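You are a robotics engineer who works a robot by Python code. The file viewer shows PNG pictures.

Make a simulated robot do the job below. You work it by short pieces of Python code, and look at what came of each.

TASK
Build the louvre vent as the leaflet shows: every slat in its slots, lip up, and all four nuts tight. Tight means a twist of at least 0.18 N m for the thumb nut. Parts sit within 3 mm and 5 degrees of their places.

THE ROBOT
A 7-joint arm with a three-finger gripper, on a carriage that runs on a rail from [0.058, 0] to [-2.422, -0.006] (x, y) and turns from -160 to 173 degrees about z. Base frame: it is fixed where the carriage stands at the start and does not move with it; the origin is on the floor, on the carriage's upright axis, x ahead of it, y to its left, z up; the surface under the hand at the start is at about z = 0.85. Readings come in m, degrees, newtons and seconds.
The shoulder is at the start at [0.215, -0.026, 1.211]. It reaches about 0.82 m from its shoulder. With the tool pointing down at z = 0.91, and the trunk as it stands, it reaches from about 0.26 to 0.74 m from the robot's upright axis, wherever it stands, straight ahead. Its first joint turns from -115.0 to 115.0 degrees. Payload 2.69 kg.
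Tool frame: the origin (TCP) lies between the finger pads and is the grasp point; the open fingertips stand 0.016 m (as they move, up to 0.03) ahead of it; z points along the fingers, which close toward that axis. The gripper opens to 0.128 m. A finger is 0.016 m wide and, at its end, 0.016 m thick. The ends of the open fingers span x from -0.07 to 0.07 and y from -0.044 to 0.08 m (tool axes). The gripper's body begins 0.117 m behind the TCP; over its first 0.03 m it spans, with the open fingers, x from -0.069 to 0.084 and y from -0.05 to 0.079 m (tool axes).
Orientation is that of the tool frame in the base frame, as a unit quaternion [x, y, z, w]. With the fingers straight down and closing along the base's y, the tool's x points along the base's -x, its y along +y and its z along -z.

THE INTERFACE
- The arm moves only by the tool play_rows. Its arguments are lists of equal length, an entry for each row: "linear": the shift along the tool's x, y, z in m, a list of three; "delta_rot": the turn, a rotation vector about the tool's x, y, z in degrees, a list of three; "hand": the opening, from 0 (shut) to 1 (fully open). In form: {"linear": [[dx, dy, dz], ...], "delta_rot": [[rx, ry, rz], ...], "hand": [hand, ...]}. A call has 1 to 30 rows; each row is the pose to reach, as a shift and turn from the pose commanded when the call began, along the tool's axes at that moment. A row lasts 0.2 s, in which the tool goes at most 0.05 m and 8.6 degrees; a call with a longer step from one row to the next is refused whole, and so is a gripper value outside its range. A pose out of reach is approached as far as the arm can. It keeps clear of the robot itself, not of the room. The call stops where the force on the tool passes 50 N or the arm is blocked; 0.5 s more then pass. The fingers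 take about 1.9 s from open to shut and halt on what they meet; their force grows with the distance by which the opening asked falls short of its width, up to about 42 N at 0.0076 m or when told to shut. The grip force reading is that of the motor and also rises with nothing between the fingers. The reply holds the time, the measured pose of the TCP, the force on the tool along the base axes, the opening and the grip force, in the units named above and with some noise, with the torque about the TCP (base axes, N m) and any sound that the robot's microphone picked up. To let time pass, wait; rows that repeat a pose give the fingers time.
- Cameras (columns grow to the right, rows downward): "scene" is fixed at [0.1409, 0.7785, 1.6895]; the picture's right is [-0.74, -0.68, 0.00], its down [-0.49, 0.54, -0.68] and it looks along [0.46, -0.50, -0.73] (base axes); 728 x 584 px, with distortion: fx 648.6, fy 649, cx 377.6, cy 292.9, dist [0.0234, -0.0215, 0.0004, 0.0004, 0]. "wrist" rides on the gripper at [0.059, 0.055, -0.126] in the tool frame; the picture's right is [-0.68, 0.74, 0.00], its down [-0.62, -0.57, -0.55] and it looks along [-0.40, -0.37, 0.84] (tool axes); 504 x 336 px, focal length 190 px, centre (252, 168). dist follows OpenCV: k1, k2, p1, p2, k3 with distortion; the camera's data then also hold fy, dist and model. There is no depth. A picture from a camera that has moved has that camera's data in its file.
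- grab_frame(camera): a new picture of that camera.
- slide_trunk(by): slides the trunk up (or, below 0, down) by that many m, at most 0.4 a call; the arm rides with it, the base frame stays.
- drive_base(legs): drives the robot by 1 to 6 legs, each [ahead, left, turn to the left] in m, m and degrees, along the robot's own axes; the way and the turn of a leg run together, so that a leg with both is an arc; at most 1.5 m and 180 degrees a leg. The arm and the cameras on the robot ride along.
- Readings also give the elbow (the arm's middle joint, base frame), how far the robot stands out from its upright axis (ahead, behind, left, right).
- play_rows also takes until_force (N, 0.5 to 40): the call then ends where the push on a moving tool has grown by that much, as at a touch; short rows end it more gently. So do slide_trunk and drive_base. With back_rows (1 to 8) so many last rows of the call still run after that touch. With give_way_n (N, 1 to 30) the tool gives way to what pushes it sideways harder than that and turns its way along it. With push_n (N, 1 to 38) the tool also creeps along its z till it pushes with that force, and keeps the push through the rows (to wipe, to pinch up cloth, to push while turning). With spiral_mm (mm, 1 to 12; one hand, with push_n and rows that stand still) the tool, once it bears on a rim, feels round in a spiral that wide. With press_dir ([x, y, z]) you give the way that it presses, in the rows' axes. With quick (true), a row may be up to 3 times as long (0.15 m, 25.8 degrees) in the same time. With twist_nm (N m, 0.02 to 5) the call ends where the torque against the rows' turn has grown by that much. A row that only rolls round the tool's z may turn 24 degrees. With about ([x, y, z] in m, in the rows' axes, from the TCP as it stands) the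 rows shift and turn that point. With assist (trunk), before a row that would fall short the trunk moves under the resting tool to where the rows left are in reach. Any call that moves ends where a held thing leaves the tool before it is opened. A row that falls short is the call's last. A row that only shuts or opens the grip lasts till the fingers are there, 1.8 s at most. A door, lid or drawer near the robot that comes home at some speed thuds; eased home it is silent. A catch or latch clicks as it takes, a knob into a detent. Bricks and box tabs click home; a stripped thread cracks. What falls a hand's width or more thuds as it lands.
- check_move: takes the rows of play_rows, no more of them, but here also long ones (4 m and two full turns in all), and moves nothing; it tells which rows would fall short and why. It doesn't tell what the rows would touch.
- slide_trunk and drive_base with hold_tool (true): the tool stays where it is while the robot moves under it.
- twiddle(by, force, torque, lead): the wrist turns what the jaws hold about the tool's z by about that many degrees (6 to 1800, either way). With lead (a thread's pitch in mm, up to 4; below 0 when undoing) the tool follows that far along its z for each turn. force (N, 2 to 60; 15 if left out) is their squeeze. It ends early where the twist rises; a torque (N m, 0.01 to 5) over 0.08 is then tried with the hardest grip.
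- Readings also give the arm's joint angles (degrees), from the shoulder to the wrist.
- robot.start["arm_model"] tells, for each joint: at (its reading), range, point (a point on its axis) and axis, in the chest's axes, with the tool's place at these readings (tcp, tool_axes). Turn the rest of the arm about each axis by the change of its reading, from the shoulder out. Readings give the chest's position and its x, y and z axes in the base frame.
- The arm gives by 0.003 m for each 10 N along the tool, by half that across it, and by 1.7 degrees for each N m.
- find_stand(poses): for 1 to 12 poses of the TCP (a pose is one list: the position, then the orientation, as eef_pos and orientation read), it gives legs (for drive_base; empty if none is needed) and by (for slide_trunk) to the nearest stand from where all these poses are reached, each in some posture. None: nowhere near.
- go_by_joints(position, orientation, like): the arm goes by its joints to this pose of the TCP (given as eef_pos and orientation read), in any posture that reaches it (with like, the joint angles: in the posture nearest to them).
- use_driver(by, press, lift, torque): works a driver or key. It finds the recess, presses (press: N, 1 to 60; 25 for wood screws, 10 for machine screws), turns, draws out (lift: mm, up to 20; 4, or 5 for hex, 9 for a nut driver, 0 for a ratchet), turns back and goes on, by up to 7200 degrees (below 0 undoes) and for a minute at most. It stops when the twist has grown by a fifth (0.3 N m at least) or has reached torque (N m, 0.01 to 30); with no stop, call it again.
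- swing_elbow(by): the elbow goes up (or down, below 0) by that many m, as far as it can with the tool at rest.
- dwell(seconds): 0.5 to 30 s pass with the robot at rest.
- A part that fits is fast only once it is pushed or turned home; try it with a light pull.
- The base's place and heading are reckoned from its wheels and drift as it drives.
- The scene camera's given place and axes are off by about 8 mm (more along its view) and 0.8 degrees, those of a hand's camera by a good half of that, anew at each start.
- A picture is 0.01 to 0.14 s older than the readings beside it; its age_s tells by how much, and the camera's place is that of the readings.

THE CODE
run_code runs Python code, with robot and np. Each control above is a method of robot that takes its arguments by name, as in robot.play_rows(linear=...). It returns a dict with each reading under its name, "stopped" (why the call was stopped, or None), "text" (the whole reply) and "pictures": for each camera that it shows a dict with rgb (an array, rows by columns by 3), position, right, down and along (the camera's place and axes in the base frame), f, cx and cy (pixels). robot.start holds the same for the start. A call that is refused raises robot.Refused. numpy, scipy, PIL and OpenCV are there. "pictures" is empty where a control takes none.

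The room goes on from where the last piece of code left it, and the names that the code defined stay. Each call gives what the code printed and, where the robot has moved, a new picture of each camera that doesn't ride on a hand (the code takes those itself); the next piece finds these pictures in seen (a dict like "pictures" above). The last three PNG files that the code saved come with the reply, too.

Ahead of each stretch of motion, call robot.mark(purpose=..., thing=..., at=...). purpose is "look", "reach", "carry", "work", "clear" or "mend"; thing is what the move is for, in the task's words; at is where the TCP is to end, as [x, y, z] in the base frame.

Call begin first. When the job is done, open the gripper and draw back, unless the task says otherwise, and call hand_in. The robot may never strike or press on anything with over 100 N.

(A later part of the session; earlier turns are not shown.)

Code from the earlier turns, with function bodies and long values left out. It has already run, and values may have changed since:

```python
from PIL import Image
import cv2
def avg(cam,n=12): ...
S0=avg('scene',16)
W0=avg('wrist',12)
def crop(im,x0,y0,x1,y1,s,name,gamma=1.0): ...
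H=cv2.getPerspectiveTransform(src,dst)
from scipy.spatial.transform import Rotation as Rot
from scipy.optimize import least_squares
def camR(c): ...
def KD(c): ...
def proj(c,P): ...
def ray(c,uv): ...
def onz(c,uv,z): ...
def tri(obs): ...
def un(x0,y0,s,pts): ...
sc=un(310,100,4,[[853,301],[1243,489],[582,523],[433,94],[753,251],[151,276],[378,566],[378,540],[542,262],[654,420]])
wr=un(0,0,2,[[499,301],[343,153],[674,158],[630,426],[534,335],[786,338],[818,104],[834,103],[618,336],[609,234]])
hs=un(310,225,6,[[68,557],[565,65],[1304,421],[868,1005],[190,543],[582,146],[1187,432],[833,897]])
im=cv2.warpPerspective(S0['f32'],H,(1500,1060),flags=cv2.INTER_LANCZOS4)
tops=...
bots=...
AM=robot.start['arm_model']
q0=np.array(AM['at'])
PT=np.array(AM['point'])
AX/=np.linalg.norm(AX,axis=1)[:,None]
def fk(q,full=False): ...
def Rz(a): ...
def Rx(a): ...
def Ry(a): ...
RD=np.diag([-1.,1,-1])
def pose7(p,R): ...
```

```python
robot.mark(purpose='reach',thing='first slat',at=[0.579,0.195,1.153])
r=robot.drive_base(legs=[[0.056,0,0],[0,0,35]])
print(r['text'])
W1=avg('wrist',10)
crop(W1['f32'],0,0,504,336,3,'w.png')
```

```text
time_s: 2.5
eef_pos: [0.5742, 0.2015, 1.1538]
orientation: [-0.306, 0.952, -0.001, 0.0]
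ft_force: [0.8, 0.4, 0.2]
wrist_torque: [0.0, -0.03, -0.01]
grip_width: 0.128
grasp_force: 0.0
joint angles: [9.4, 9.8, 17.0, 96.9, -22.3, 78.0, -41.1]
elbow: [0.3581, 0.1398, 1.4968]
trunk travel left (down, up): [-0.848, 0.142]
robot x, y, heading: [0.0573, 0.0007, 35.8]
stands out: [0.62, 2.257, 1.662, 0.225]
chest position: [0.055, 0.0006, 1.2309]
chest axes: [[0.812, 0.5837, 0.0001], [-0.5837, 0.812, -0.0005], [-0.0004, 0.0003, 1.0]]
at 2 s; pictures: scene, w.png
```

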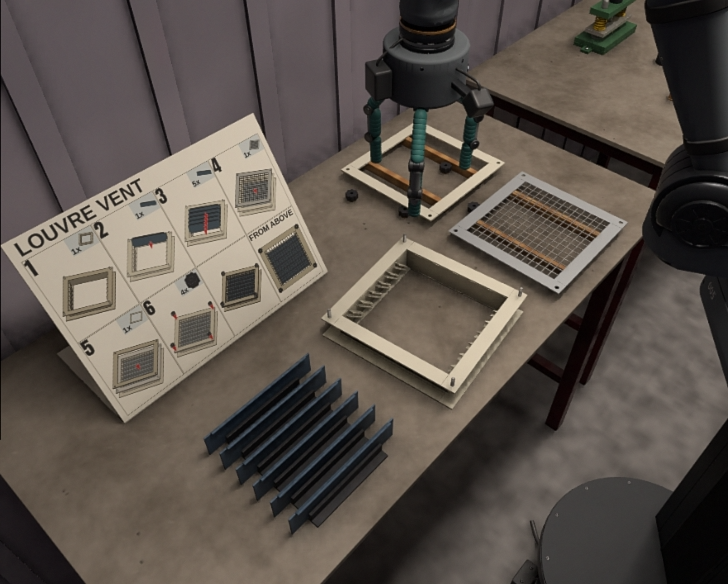

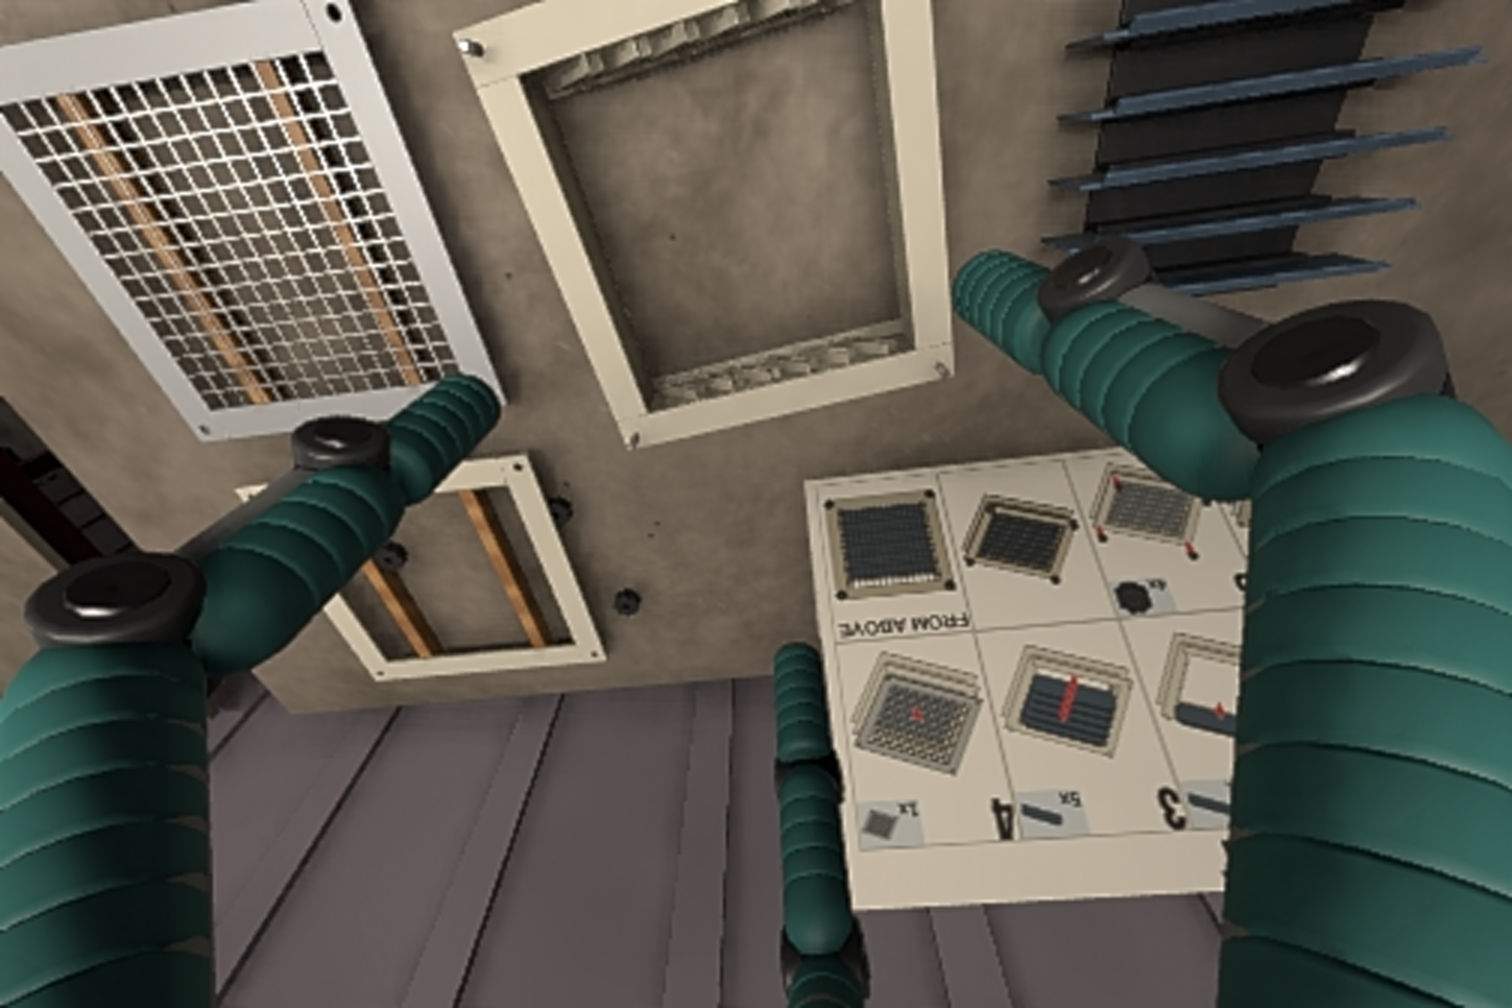

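```python
print({k:v for k,v in r.items() if k not in('text','pictures')})
class St: pass
G=St(); G.log=[]
def meas(r): return np.array(r['eef_pos'],float),Rot.from_quat(r['orientation']).as_matrix()
G.p,G.R=meas(r); G.hand=1.0; G.last=r
W1['r']=r; W0['r']=robot.start
def rows_from(poses,p0=None,R0=None):
    p0=G.p if p0 is None else p0; R0=G.R if R0 is None else R0
    lin=[(R0.T@(np.array(p)-p0)).tolist() for p,R,h in poses]
    rot=[np.degrees(Rot.from_matrix(R0.T@R).as_rotvec()).tolist() for p,R,h in poses]
    return dict(linear=lin,delta_rot=rot,hand=[float(np.clip(h,0,1)) for p,R,h in poses])
def chk(poses):
    r=robot.check_move(**rows_from(poses)); return r['text']
HY=7.3
def Rslot(opt,tilt): return Rz(HY)@Rx(tilt)@(Rz(180) if opt=='A' else np.eye(3))@RD
print(Rslot('B',-45)[:,2])
for opt,yaw in (('A',90),('B',-90)):
    for x in (0.464,0.567,0.603):
        ps=[([0.55,0.3,1.0],Rz((35+yaw)/2)@RD,.3),([x,0.495,0.96],Rz(yaw)@RD,.3),([x,0.495,0.91],Rz(yaw)@RD,.3),([x,0.495,0.98],Rz(yaw)@RD,.3),([0.55,0.33,0.97],Rslot(opt,-45),.3),([0.55,0.31,0.93],Rslot(opt,-45),.3),([0.565,0.17,0.92],Rslot(opt,-45),.3)]
        print(opt,x,chk(ps))
```

```text
{'stopped': None, 'time_s': 2.5, 'eef_pos': [0.5742, 0.2015, 1.1538], 'orientation': [-0.306, 0.952, -0.001, 0.0], 'ft_force': [0.8, 0.4, 0.2], 'wrist_torque': [0.0, -0.03, -0.01], 'grip_width': 0.128, 'grasp_force': 0.0, 'joint angles': [9.4, 9.8, 17.0, 96.9, -22.3, 78.0, -41.1], 'elbow': [0.3581, 0.1398, 1.4968], 'trunk travel left (down, up)': [-0.848, 0.142], 'robot x, y, heading': [0.0573, 0.0007, 35.8], 'stands out': [0.62, 2.257, 1.662, 0.225], 'chest position': [0.055, 0.0006, 1.2309], 'chest axes': [[0.812, 0.5837, 0.0001], [-0.5837, 0.812, -0.0005], [-0.0004, 0.0003, 1.0]]}
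[ 0.0898 -0.7014 -0.7071]
A 0.464 every row is in reach
A 0.567 would fall short: row 5 (row 5: the arm is stretched; short by 0.127 m and 82.0 degrees; another posture of the arm reaches the last pose; with assist the robot looks for a place from which the rows are in reach)
A 0.603 would fall short: row 5, 6 (row 5: the arm is stretched; short by 0.168 m and 103.0 degrees; another posture of the arm reaches the last pose; with assist the robot looks for a place from which the rows are in reach)
B 0.464 every row is in reach
B 0.567 every row is in reach
B 0.603 would fall short: row 5 (row 5: the arm is stretched; short by 0.143 m and 91.0 degrees; another posture of the arm reaches the last pose; with assist the robot looks for a place from which the rows are in reach)
at 2 s; pictures: scene
```

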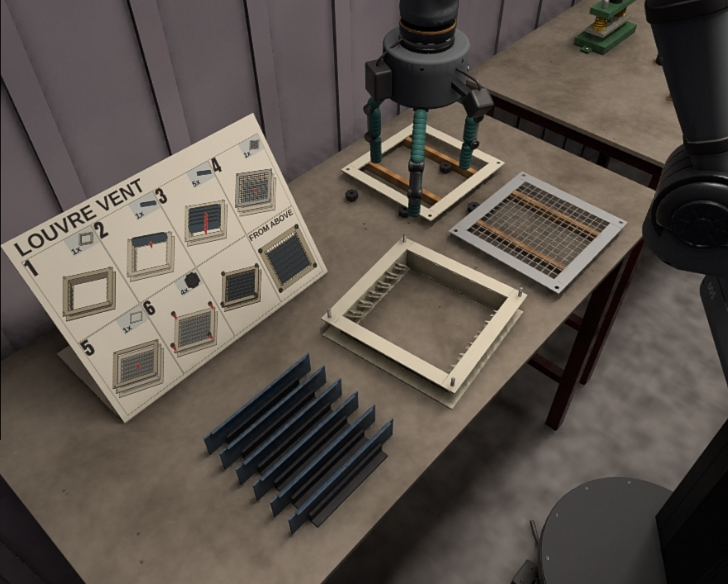

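```python
from scipy.spatial.transform import Slerp
from scipy.ndimage import gaussian_filter1d
def plan(wps,v=0.04,w=7.0,blend=0.6,hv=0.12,start=None,ease=True):
    # wps: list of (p,R,hand[,speed factor]); a smooth run through them, in rows
    p0,R0,h0=(G.p,G.R,G.hand) if start is None else start
    P=[np.array(p0)];Rs=[R0];Hs=[h0];T=[0.]
    for wp in wps:
        p,R,h=wp[:3]; f=wp[3] if len(wp)>3 else 1.
        R=Rs[-1] if R is None else R; h=Hs[-1] if h is None else h; p=np.array(p,float)
        d=max(np.linalg.norm(p-P[-1])/(v*f),np.degrees(Rot.from_matrix(Rs[-1].T@R).magnitude())/(w*f),abs(h-Hs[-1])/hv,1e-3)
        P.append(p);Rs.append(R);Hs.append(h);T.append(T[-1]+d)
    T=np.array(T);P=np.array(P);dt=0.05;pad=2.0*blend if ease else 0
    t=np.arange(-4,T[-1]+4,dt);tc=np.clip(t,0,T[-1])
    pp=np.c_[[np.interp(tc,T,P[:,i]) for i in range(3)]].T;hh=np.interp(tc,T,Hs)
    qq=Slerp(T,Rot.from_matrix(np.array(Rs)))(tc).as_quat()
    for i in range(1,len(qq)):
        if qq[i]@qq[i-1]<0: qq[i]*=-1
    if blend>0:
        pp,qq,hh=[gaussian_filter1d(a,blend/dt,axis=0,mode='nearest') for a in (pp,qq,hh)]
    tot=T[-1]+pad; n=max(1,int(np.ceil(tot-1e-6)))
    ts=-pad/2+tot*np.arange(1,n+1)/n; out=[]
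    for x in ts:
        i=int(round((x+4)/dt)); out.append((pp[i],Rot.from_quat(qq[i]).as_matrix(),float(hh[i])))
    out[-1]=(P[-1],Rs[-1],Hs[-1]); return out
def show(r):
    print('t',r['time_s'],'p',r['eef_pos'],'F',r['ft_force'],'T',r['wrist_torque'],'w',r['grip_width'],'gf',r['grasp_force'],'q',r['joint angles'],'stop',r['stopped'])
    known=('time_s','eef_pos','orientation','ft_force','wrist_torque','grip_width','grasp_force','joint angles','elbow','trunk travel','robot x','stands out','chest ')
    for l in r['text'].split('\n'):
        if not l.startswith(known): print('   |',l)
def play(poses,quiet=False,**kw):
    r=None
    for i in range(0,len(poses),30):
        ch=poses[i:i+30]
        r=robot.play_rows(**rows_from(ch),**kw); G.last=r
        G.p,G.R,G.hand=np.array(ch[-1][0],float),ch[-1][1],ch[-1][2]
        pm,Rm=meas(r)
        if r['stopped'] or any(k in kw for k in('push_n','give_way_n')):
            G.p,G.R=pm,Rm
            if r['stopped']: break
    if not quiet:
        show(r); print('   err mm',((pm-np.array(poses[-1][0]))*1000).round(1),'deg',np.degrees(Rot.from_matrix(Rm@poses[-1][1].T).as_rotvec()).round(2))
    return r
def go(wps,check=True,**kw):
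    pk={k:kw.pop(k) for k in ('v','w','blend','hv','ease') if k in kw}
    ps=plan(wps,**pk)
    if check:
        t=chk(ps if len(ps)<=30 else [ps[i] for i in np.linspace(0,len(ps)-1,30).round().astype(int)])
        if 'every row is in reach' not in t: raise RuntimeError(t)
    return play(ps,**kw)
def snap(n=8):
    c=avg('wrist',n); c['r']=G.last; return c
robot.mark(purpose='look',thing='slots of the housing',at=[0.59,0.24,0.95])
r=go([([0.59,0.24,0.95],Rz(48)@RD,1.0)])
W2=snap(12); S2=avg('scene',6)
crop(W2['f32'],0,0,504,336,3,'w.png')
```

```text
t 4.4 p [0.5921, 0.2392, 0.9508] F [-0.1, -0.8, -0.3] T [0.03, -0.03, 0.01] w 0.128 gf 0.1 q [6.0, 9.9, 44.2, 105.2, -9.6, 35.5, -36.9] stop None
   | joints allow a turn about the tool's z of: [220.0, -140.0]
   err mm [ 2.1 -0.8  0.8] deg [-0.21 -0.09  0.05]
at 4 s; pictures: scene, w.png
```

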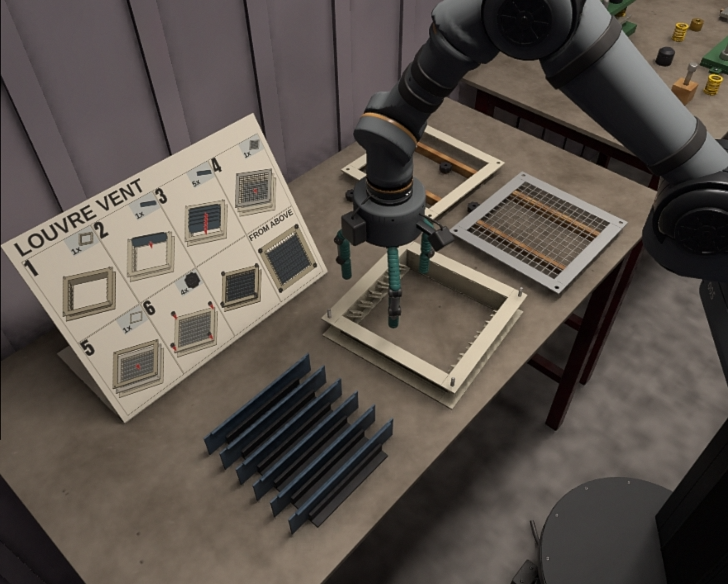

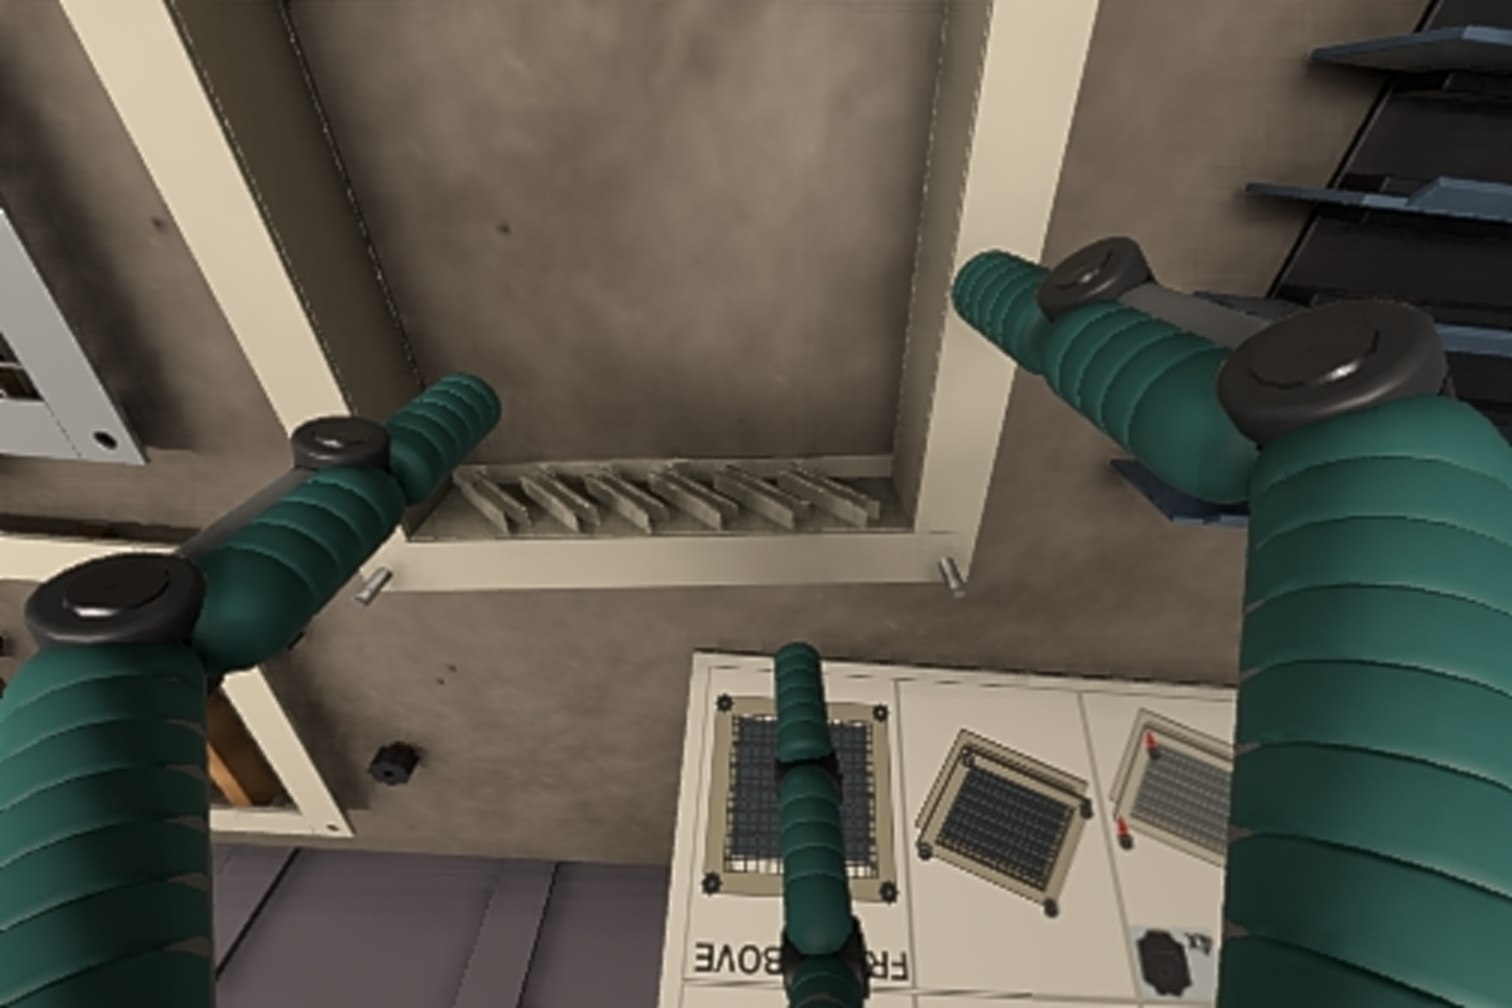

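```python
crop(W2['f32'],115,135,335,210,7,'a.png',0.9)
crop(W1['f32'],145,0,325,160,8,'b.png',0.9)
crop(W2['f32'],390,0,504,185,7,'c.png',0.6)
```

```text
at 4 s; pictures: a.png, b.png, c.png
```

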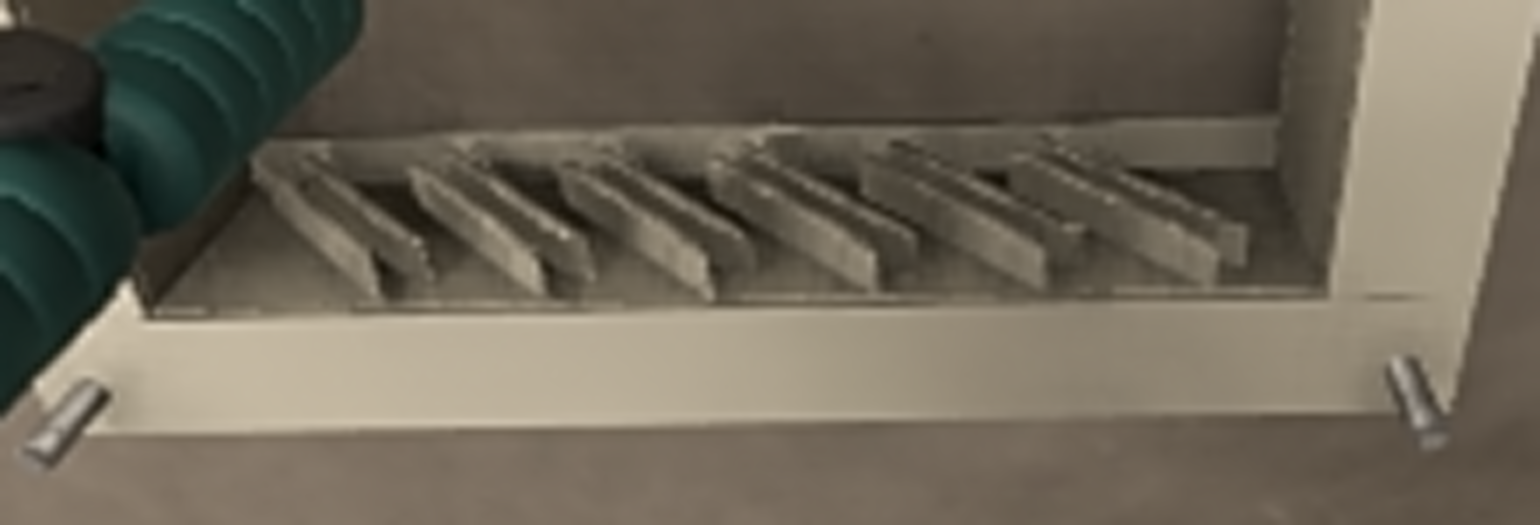

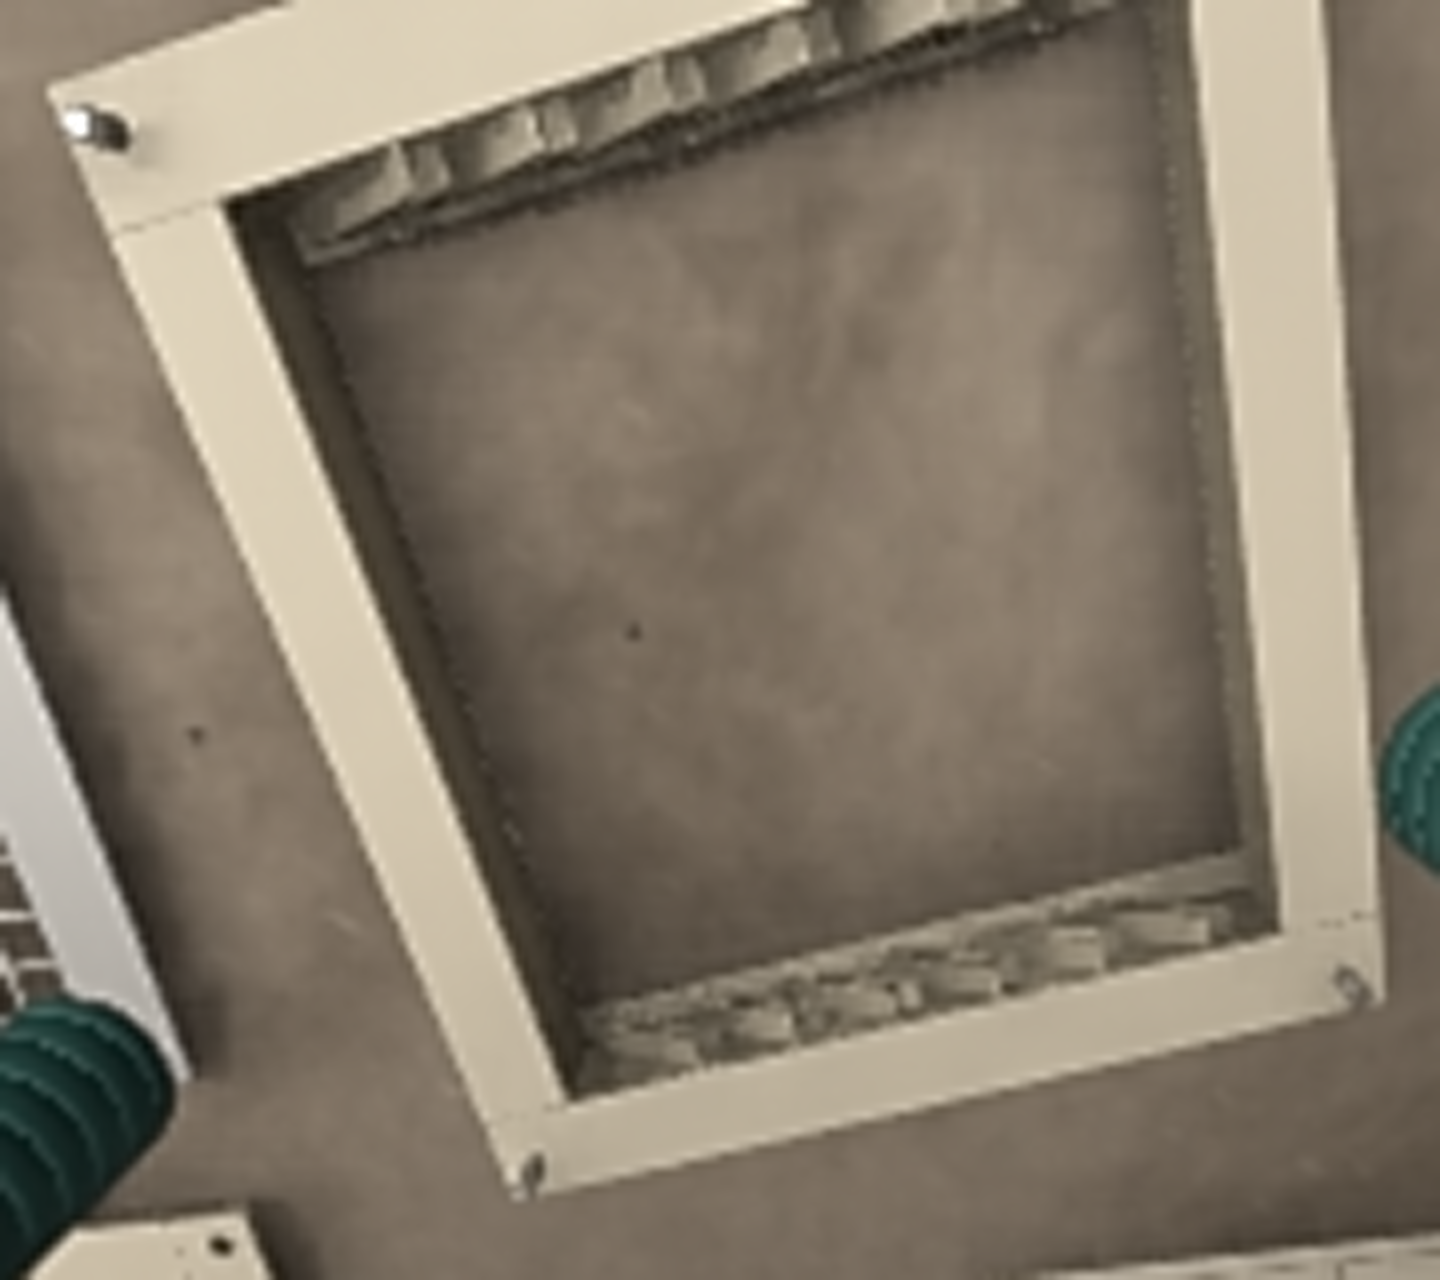

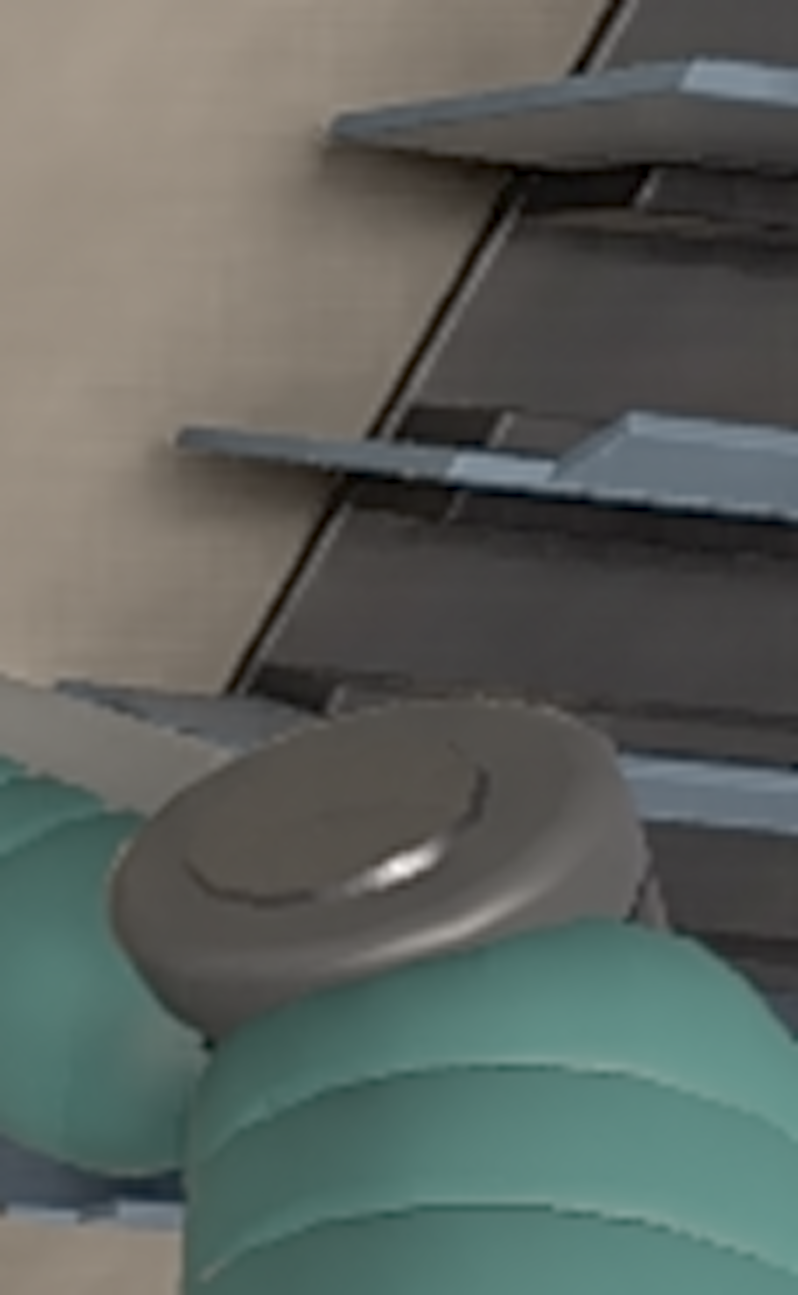

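```python
V={'S':S0,'W0':W0,'W1':W1,'W2':W2}
def blob(c,uv,rad=3,sign=-1):
    g=c['f32'].mean(2); u,v=uv
    for it in range(3):
        x0,y0=int(round(u)),int(round(v)); P=g[y0-rad:y0+rad+1,x0-rad:x0+rad+1]
        bg=np.median(np.r_[P[0],P[-1],P[:,0],P[:,-1]]); w=np.clip(sign*(P-bg),0,None); w=np.clip(w-0.3*w.max(),0,None)
        yy,xx=np.mgrid[-rad:rad+1,-rad:rad+1]; u=x0+(w*xx).sum()/w.sum(); v=y0+(w*yy).sum()/w.sum()
    return np.array([u,v])
OBS=[]
def ob(name,view,x0,y0,s,xy,b=0,wt=1.):
    uv=un(x0,y0,s,[xy])[0]
    if b: uv=blob(V[view],uv,b)
    OBS.append((name,view,uv,wt))
# specks
ob('tA','W2',0,0,3,(503,228),4);ob('tA','W1',145,0,8,(633,631),3);ob('tA','S',310,225,6,(778,490),3)
ob('tB','W2',0,0,3,(158,224),4);ob('tB','W1',145,0,8,(196,735),3);ob('tB','S',310,225,6,(995,257),3);ob('tB','W0',320,0,7,(61,204),3)
ob('tC','W2',0,0,3,(451,668),2);ob('tC','W1',0,0,3,(656,523),2);ob('tC','S',310,100,4,(222,514),2)
ob('tD','W2',0,0,3,(441,681),2);ob('tD','W1',0,0,3,(651,535),2);ob('tD','S',310,100,4,(216,495),2)
# housing corners: o/i, sign x, sign y
for n,xy in zip(['o++','o+-','o--','o-+','i++','i+-','i--','i-+'],[[68,557],[565,65],[1304,421],[868,1005],[190,543],[582,146],[1187,432],[833,897]]): ob(n,'S',310,225,6,xy)
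for n,xy in {'o--':(46,91),'o+-':(516,1200),'o++':(1384,1000),'i--':(224,206),'i+-':(567,1103),'i++':(1281,932)}.items(): ob(n,'W1',145,0,8,xy)
for n,xy in {'i+-':(147,319),'i++':(1329,298),'o++':(1455,409)}.items(): ob(n,'W2',115,135,7,xy)
for n,xy in {'o+-':(607,429),'i+-':(661,261)}.items(): ob(n,'W0',320,0,7,xy)
# holes of mesh (m) and cover (c)
for n,xy in {'m+-':(853,301),'m--':(1243,489),'m-+':(987,750),'m++':(582,523),'c+-':(433,94),'c--':(753,251),'c-+':(479,462),'c++':(151,276)}.items(): ob(n,'S',310,100,4,xy,3)
for n,xy in {'m+-':(499,301),'m--':(343,153),'m++':(674,158),'c+-':(630,426),'c--':(534,335),'c++':(786,338)}.items(): ob(n,'W0',0,0,2,xy,3 if n[0]=='m' else 2)
for n,xy,b in [('m-+',(334,12),4),('m+-',(205,430),2),('c-+',(518,467),3),('c++',(595,654),2),('c+-',(380,674),2)]: ob(n,'W1',0,0,3,xy,b)
ob('m++','W2',0,0,3,(106,439),5);ob('c++','W2',0,0,3,(332,827),2)
def toolpose(c):
    # tool pose from the camera's nominal data (finer than the quaternion)
    Rc=camR(c).T; R=Rc@RCT.T; return np.array(c['position'])-R@PCT,R
# nominal mount
ms=[]
for c in (W0,W1,W2):
    p,R=meas(c['r']); ms.append((R.T@(np.array(c['position'])-p),R.T@camR(c).T)); print(ms[-1][0],ms[-1][1].T.ravel())
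PCT=np.mean([m[0] for m in ms],0); RCT=Rot.from_matrix(np.array([m[1] for m in ms])).mean().as_matrix()
for i in range(3):
    c=robot.grab_frame(camera='wrist')['pictures']['wrist']; print(c['position'],c['along'])
```

```text
[ 0.0598  0.0552 -0.1253] [-0.6751  0.7377  0.0013 -0.6177 -0.5644 -0.5476 -0.4032 -0.3705  0.8367]
[ 0.0591  0.0551 -0.1258] [-0.6766  0.7364  0.0014 -0.616  -0.5649 -0.549  -0.4035 -0.3723  0.8358]
[ 0.059   0.0547 -0.1259] [-0.6752  0.7376 -0.0006 -0.6161 -0.5644 -0.5494 -0.4056 -0.3705  0.8356]
[0.5118 0.2323 1.0766] [ 0.5481  0.0509 -0.8349]
[0.5118 0.2323 1.0766] [ 0.5481  0.0509 -0.8349]
[0.5118 0.2323 1.0766] [ 0.5481  0.0509 -0.8349]
at 4 s; pictures: none, as the robot has not moved
```

```python
def corr(c,d):
    # d: shift (camera axes), turn (camera axes, rad)
    R=camR(c).T; R2=R@Rot.from_rotvec(d[3:6]).as_matrix()
    o={k:c[k] for k in c if k not in('position','right','down','along')}
    o['position']=np.array(c['position'])+R@d[:3]; o['right'],o['down'],o['along']=R2.T; return o
def basecorr(c,b):
    o=dict(c); R=Rz(np.degrees(b[2])); o['position']=R@np.array(c['position'])+[b[0],b[1],0]
    for k in('right','down','along'): o[k]=R@np.array(c[k])
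    return o
SG={'+':1,'-':-1}
def hpt(h,u,v,z): return np.array([h[0],h[1],0])+Rz(h[2])@np.array([u,v,0])+[0,0,z]
def BA(verbose=True,extra=None):
    wv=[k for k in V if k!='S' and not k.startswith('S')]
    free=sorted({n for n,*_ in OBS if n[0] in 'tf'})
    x0=dict(he=np.zeros(6),sc=np.zeros(6),b0=np.zeros(3),h=np.array([.565,.2,7.3,.9,.125,.12,.1,.095]),zt=np.array([.85]),
            m=np.array([.555,-.127,0,.869]),c=np.array([.842,-.128,0,.869]),ho=np.array([.111,.116]))
    for k in wv: x0['v'+k]=np.zeros(6)
    for n in free:
        o=[(V[v],uv) for nn,v,uv,_ in OBS if nn==n]
        x0[n]=tri(o)[0] if len(o)>1 else onz(o[0][0],o[0][1],.85)[0]
    keys=list(x0); idx=np.cumsum([0]+[len(x0[k]) for k in keys])
    def unp(x): return {k:x[idx[i]:idx[i+1]] for i,k in enumerate(keys)}
    def cams(d):
        C={}
        for k in V:
            if k.startswith('S'): C[k]=corr(V[k],d['sc'])
            else:
                C[k]=corr(V[k],d['he']+d['v'+k])
                if k=='W0': C[k]=basecorr(C[k],d['b0'])
        return C
    def point(d,n):
        h=d['h']
        if n[0]=='t': return np.r_[d[n][:2],d['zt']]
        if n[0]=='f': return d[n]
        if n[0]=='o': return hpt(h,SG[n[1]]*h[4],SG[n[2]]*h[5],h[3])
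        if n[0]=='i': return hpt(h,SG[n[1]]*h[6],SG[n[2]]*h[7],h[3])
        m=d[n[0]]; return hpt(m,SG[n[1]]*d['ho'][0],SG[n[2]]*d['ho'][1],m[3])
    def res(x,ret=False):
        d=unp(x);C=cams(d)
        e=np.array([(proj(C[v],point(d,n))[0]-uv)*wt for n,v,uv,wt in OBS])
        if ret: return e
        R=[e.ravel()/0.3,d['he'][:3]/.003,d['he'][3:]/np.radians(.4),d['sc'][:3]/.008,d['sc'][3:]/np.radians(.7),d['b0']/[.003,.003,.01]]
        for k in wv: R+=[d['v'+k][:3]/.0003,d['v'+k][3:]/np.radians(.06)]
        for n in free:
            if n[0]=='t': R.append([(d[n][2]-.85)])
        if extra: R.append(extra(d,C))
        return np.concatenate(R)
    s=least_squares(res,np.concatenate([x0[k] for k in keys]),loss='soft_l1',f_scale=1.5,x_scale='jac')
    d=unp(s.x); e=res(s.x,True); sd=unp(np.sqrt(np.diag(np.linalg.pinv(s.jac.T@s.jac))))
    if verbose:
        for k in ('he','sc','b0','h','zt','m','c','ho'): print(k,d[k],'+-',sd[k])
        print('rms',np.sqrt((e**2).mean()),[(OBS[i][0],OBS[i][1],e[i].round(1)) for i in range(len(e)) if np.abs(e[i]).max()>0.7])
    G.d=d;G.sd=sd;G.C=cams(d); return d
d=BA()
```

```text
he [0.0064 0.0003 0.0002 0.0041 0.0033 0.0008] +- [0.0032 0.0023 0.0027 0.0023 0.0034 0.0047]
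sc [ 0.0062 -0.0005  0.0003 -0.009   0.0096  0.0021] +- [0.0042 0.0033 0.0036 0.0019 0.0041 0.0044]
b0 [-0.0023  0.      0.0017] +- [0.0023 0.0019 0.0022]
h [0.5421 0.2027 7.0965 0.9058 0.1223 0.1181 0.0986 0.0942] +- [0.0022 0.0031 0.3269 0.003  0.0004 0.0005 0.0004 0.0004]
zt [0.8606] +- [0.0031]
m [ 0.5243 -0.1112  0.2476  0.8828] +- [0.003  0.0033 0.3378 0.0031]
c [ 0.8026 -0.1095  0.3077  0.8837] +- [0.0032 0.0042 0.351  0.0032]
ho [0.1083 0.1141] +- [0.0004 0.0004]
rms 0.6210533935905124 [('o+-', 'S', array([-1. ,  0.4])), ('o--', 'S', array([ 0.2, -0.8])), ('m+-', 'S', array([-0.7,  0.8])), ('c++', 'S', array([ 2.4, -3. ])), ('c+-', 'W0', array([-0.9, -3.3])), ('c+-', 'W1', array([ 0.6, -2.8]))]
at 4 s; pictures: none, as the robot has not moved
```

```python
OBS[:]=[o for o in OBS if (o[0],o[1]) not in [('c++','S'),('c+-','W0'),('c+-','W1')]]
ob('c++','S',310,100,4,(151,276));ob('c+-','W0',0,0,2,(630,426));ob('c+-','W1',0,0,3,(380,674))
d=BA(); C=G.C; h=d['h']
zt=d['zt'][0]
print(onz(C['S'],bots,zt+.003)); print(onz(C['S'],tops,zt+.043))
for a,b in zip(un(190,340,6,[[1110,484],[1009,402],[911,326],[723,180]]),[(1063,50),(1058,119),(1048,183),None]):
    if b: print(tri([(C['S'],a),(C['W1'],un(0,0,3,[b])[0])]))
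# rectified view of the +x wall
def rect(c,O,U,Vv,nu,nv,res):
    uu,vv=np.meshgrid(np.arange(nu)*res,np.arange(nv)*res)
    P=np.array(O)+uu.reshape(-1,1)*np.array(U)+vv.reshape(-1,1)*np.array(Vv)
    m=proj(c,P).reshape(nv,nu,2).astype(np.float32)
    return cv2.remap(c['f32'],m[...,0],m[...,1],cv2.INTER_CUBIC)
def save(im,name,gamma=1.): Image.fromarray((np.clip(im/255,0,1)**gamma*255).astype(np.uint8)).save(name)
ims=[]
for k,off in (('W2',0),('W2',0.008),('S',0.008)):
    ims.append(rect(C[k],hpt(h,h[6]-off,-0.1,h[3]+.002),Rz(h[2])@[0,1,0],[0,0,-1],1600,400,0.000125))
save(np.vstack(ims)*1.4,'a.png')
```

```text
he [ 0.0045 -0.0007 -0.0002  0.0015  0.0022  0.0013] +- [0.0028 0.0023 0.0026 0.0022 0.0033 0.0047]
sc [ 0.0088 -0.0029  0.0003 -0.0102  0.0087  0.0023] +- [0.0041 0.0032 0.0035 0.0018 0.004  0.0043]
b0 [-0.0014  0.0004  0.0011] +- [0.0021 0.0019 0.0021]
h [0.5417 0.2006 7.0829 0.9059 0.1224 0.118  0.0986 0.0942] +- [0.0022 0.0028 0.3225 0.003  0.0004 0.0005 0.0004 0.0004]
zt [0.8606] +- [0.0031]
m [ 0.5238 -0.1129  0.2028  0.8832] +- [0.0029 0.003  0.3301 0.0031]
c [ 0.8017 -0.1115  0.1917  0.8841] +- [0.0031 0.0039 0.3383 0.0032]
ho [0.1082 0.1137] +- [0.0004 0.0004]
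rms 0.24111811064181032 [('o+-', 'S', array([-0.9,  0.4])), ('o--', 'S', array([ 0.2, -0.7])), ('m+-', 'S', array([-0.6,  0.9]))]
[[0.6121 0.5915 0.8636]
 [0.5785 0.591  0.8636]
 [0.5449 0.591  0.8636]
 [0.5111 0.5908 0.8636]
 [0.4776 0.5904 0.8636]
 [0.4434 0.5905 0.8636]
 [0.6127 0.3948 0.8636]
 [0.5787 0.3941 0.8636]
 [0.5449 0.3942 0.8636]
 [0.5113 0.3939 0.8636]
 [0.4769 0.3943 0.8636]
 [0.4426 0.3945 0.8636]]
[[0.6133 0.5907 0.9036]
 [0.5793 0.5903 0.9036]
 [0.5457 0.5906 0.9036]
 [0.5116 0.5905 0.9036]
 [0.478  0.5905 0.9036]
 [0.4441 0.5904 0.9036]
 [0.614  0.3941 0.9036]
 [0.5805 0.3935 0.9036]
 [0.5465 0.3937 0.9036]
 [0.5126 0.3936 0.9036]
 [0.4784 0.3935 0.9036]
 [0.4445 0.3929 0.9036]]
(array([0.477 , 0.3947, 0.8642]), [array([-0.2, -0.1]), array([-0.1, -0.2])])
(array([0.51  , 0.3958, 0.8675]), [array([-0.3, -0.1]), array([-0.1, -0.3])])
(array([0.5438, 0.3956, 0.8665]), [array([-0.2, -0.1]), array([-0.1, -0.1])])
at 4 s; pictures: a.png
```

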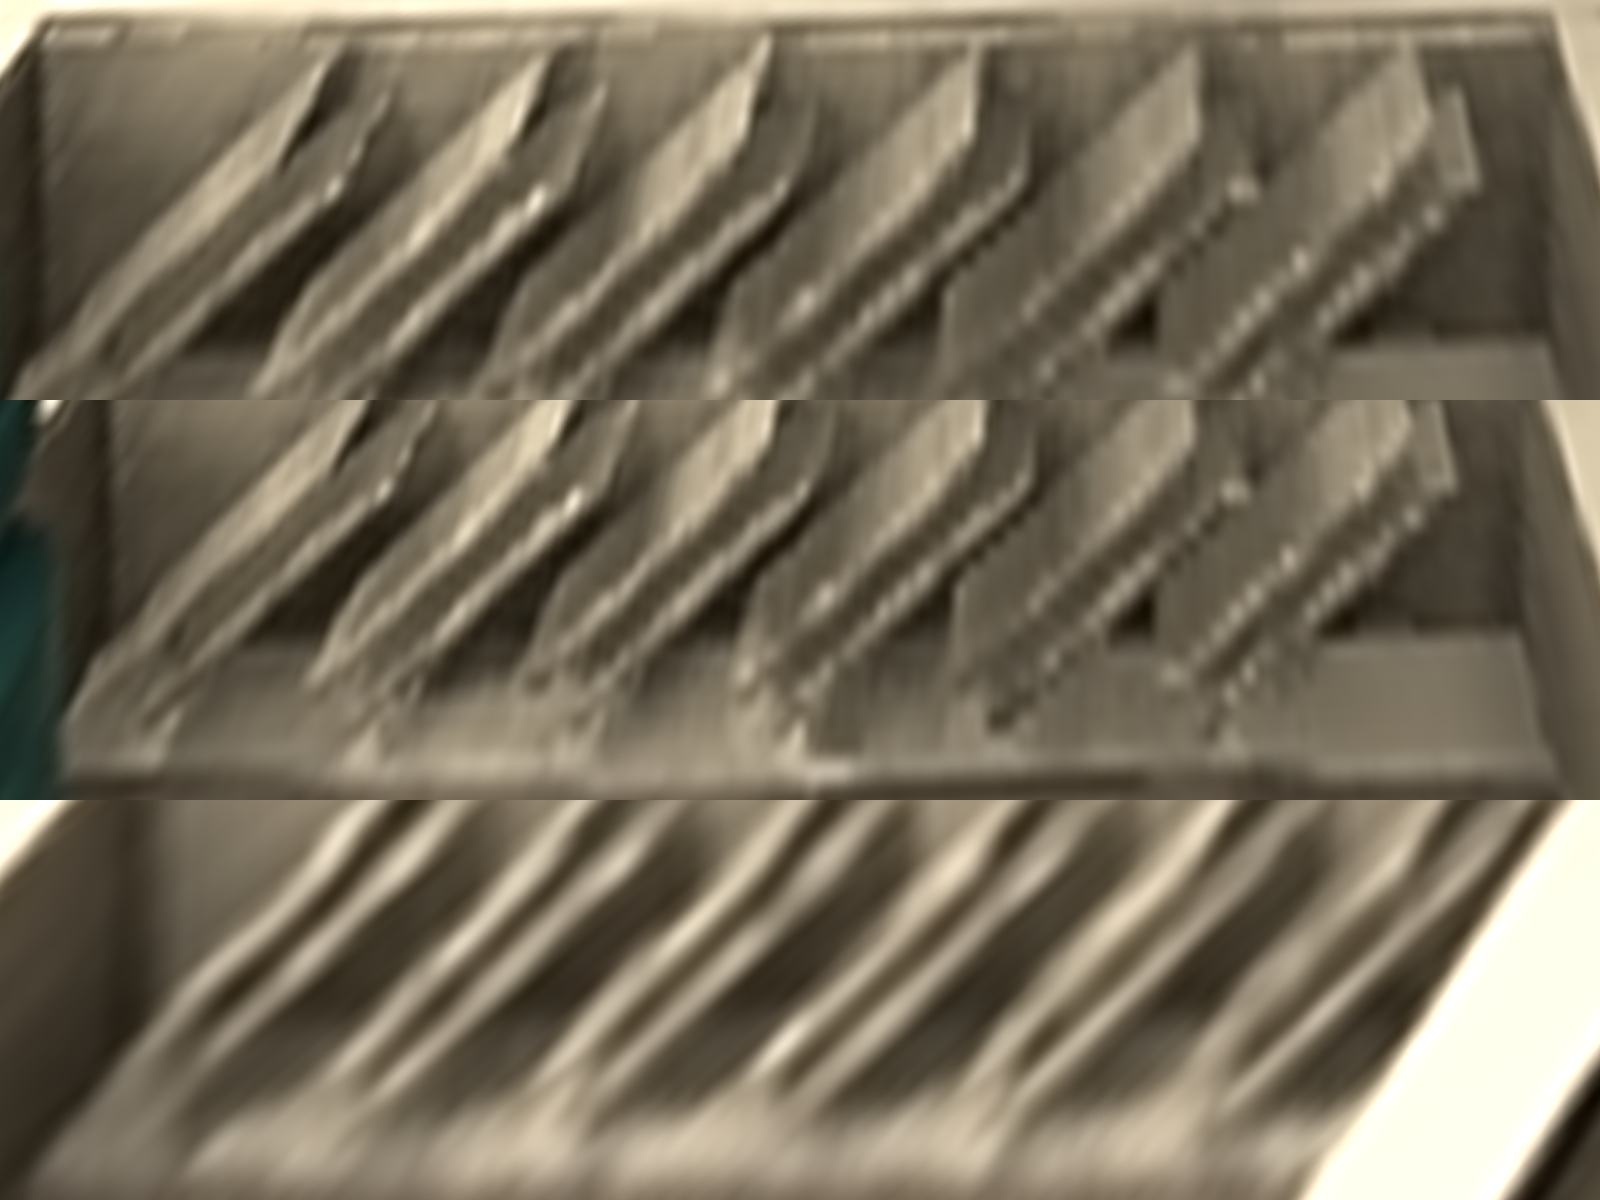

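```python
G.p=G.p+np.array([0.0015,-0.0006,0.0005])  # commanded pose as the readings show it
def Rrack(th): return Ry(-th)@Rz(90)@RD
print(Rrack(22))
Rg=Rrack(22)
pre=np.array([0.442,0.492,0.908])-0.075*Rg[:,2]
robot.mark(purpose='reach',thing='first slat',at=pre.tolist())
r=go([([0.54,0.32,0.99],Rz(62)@RD,0.75),(pre,Rg,0.27)])
W3=snap(12); S3=avg('scene',8)
crop(W3['f32'],0,0,504,336,3,'w.png',0.8)
crop(S3['f32'],250,340,450,550,6,'a.png',0.6)
```

```text
[[-0.     -0.9272  0.3746]
 [-1.      0.      0.    ]
 [-0.     -0.3746 -0.9272]]
t 6.8 p [0.4111, 0.4932, 0.9775] F [0.0, -0.8, 0.6] T [0.01, 0.0, -0.01] w 0.0344 gf 0.0 q [-31.4, 1.5, 39.6, 114.1, -59.0, 30.1, 14.8] stop None
   | joints allow a turn about the tool's z of: [210.0, -180.0]
   err mm [-2.8  1.2 -0. ] deg [-0.13 -0.02 -0.19]
at 7 s; pictures: scene, w.png, a.png
```

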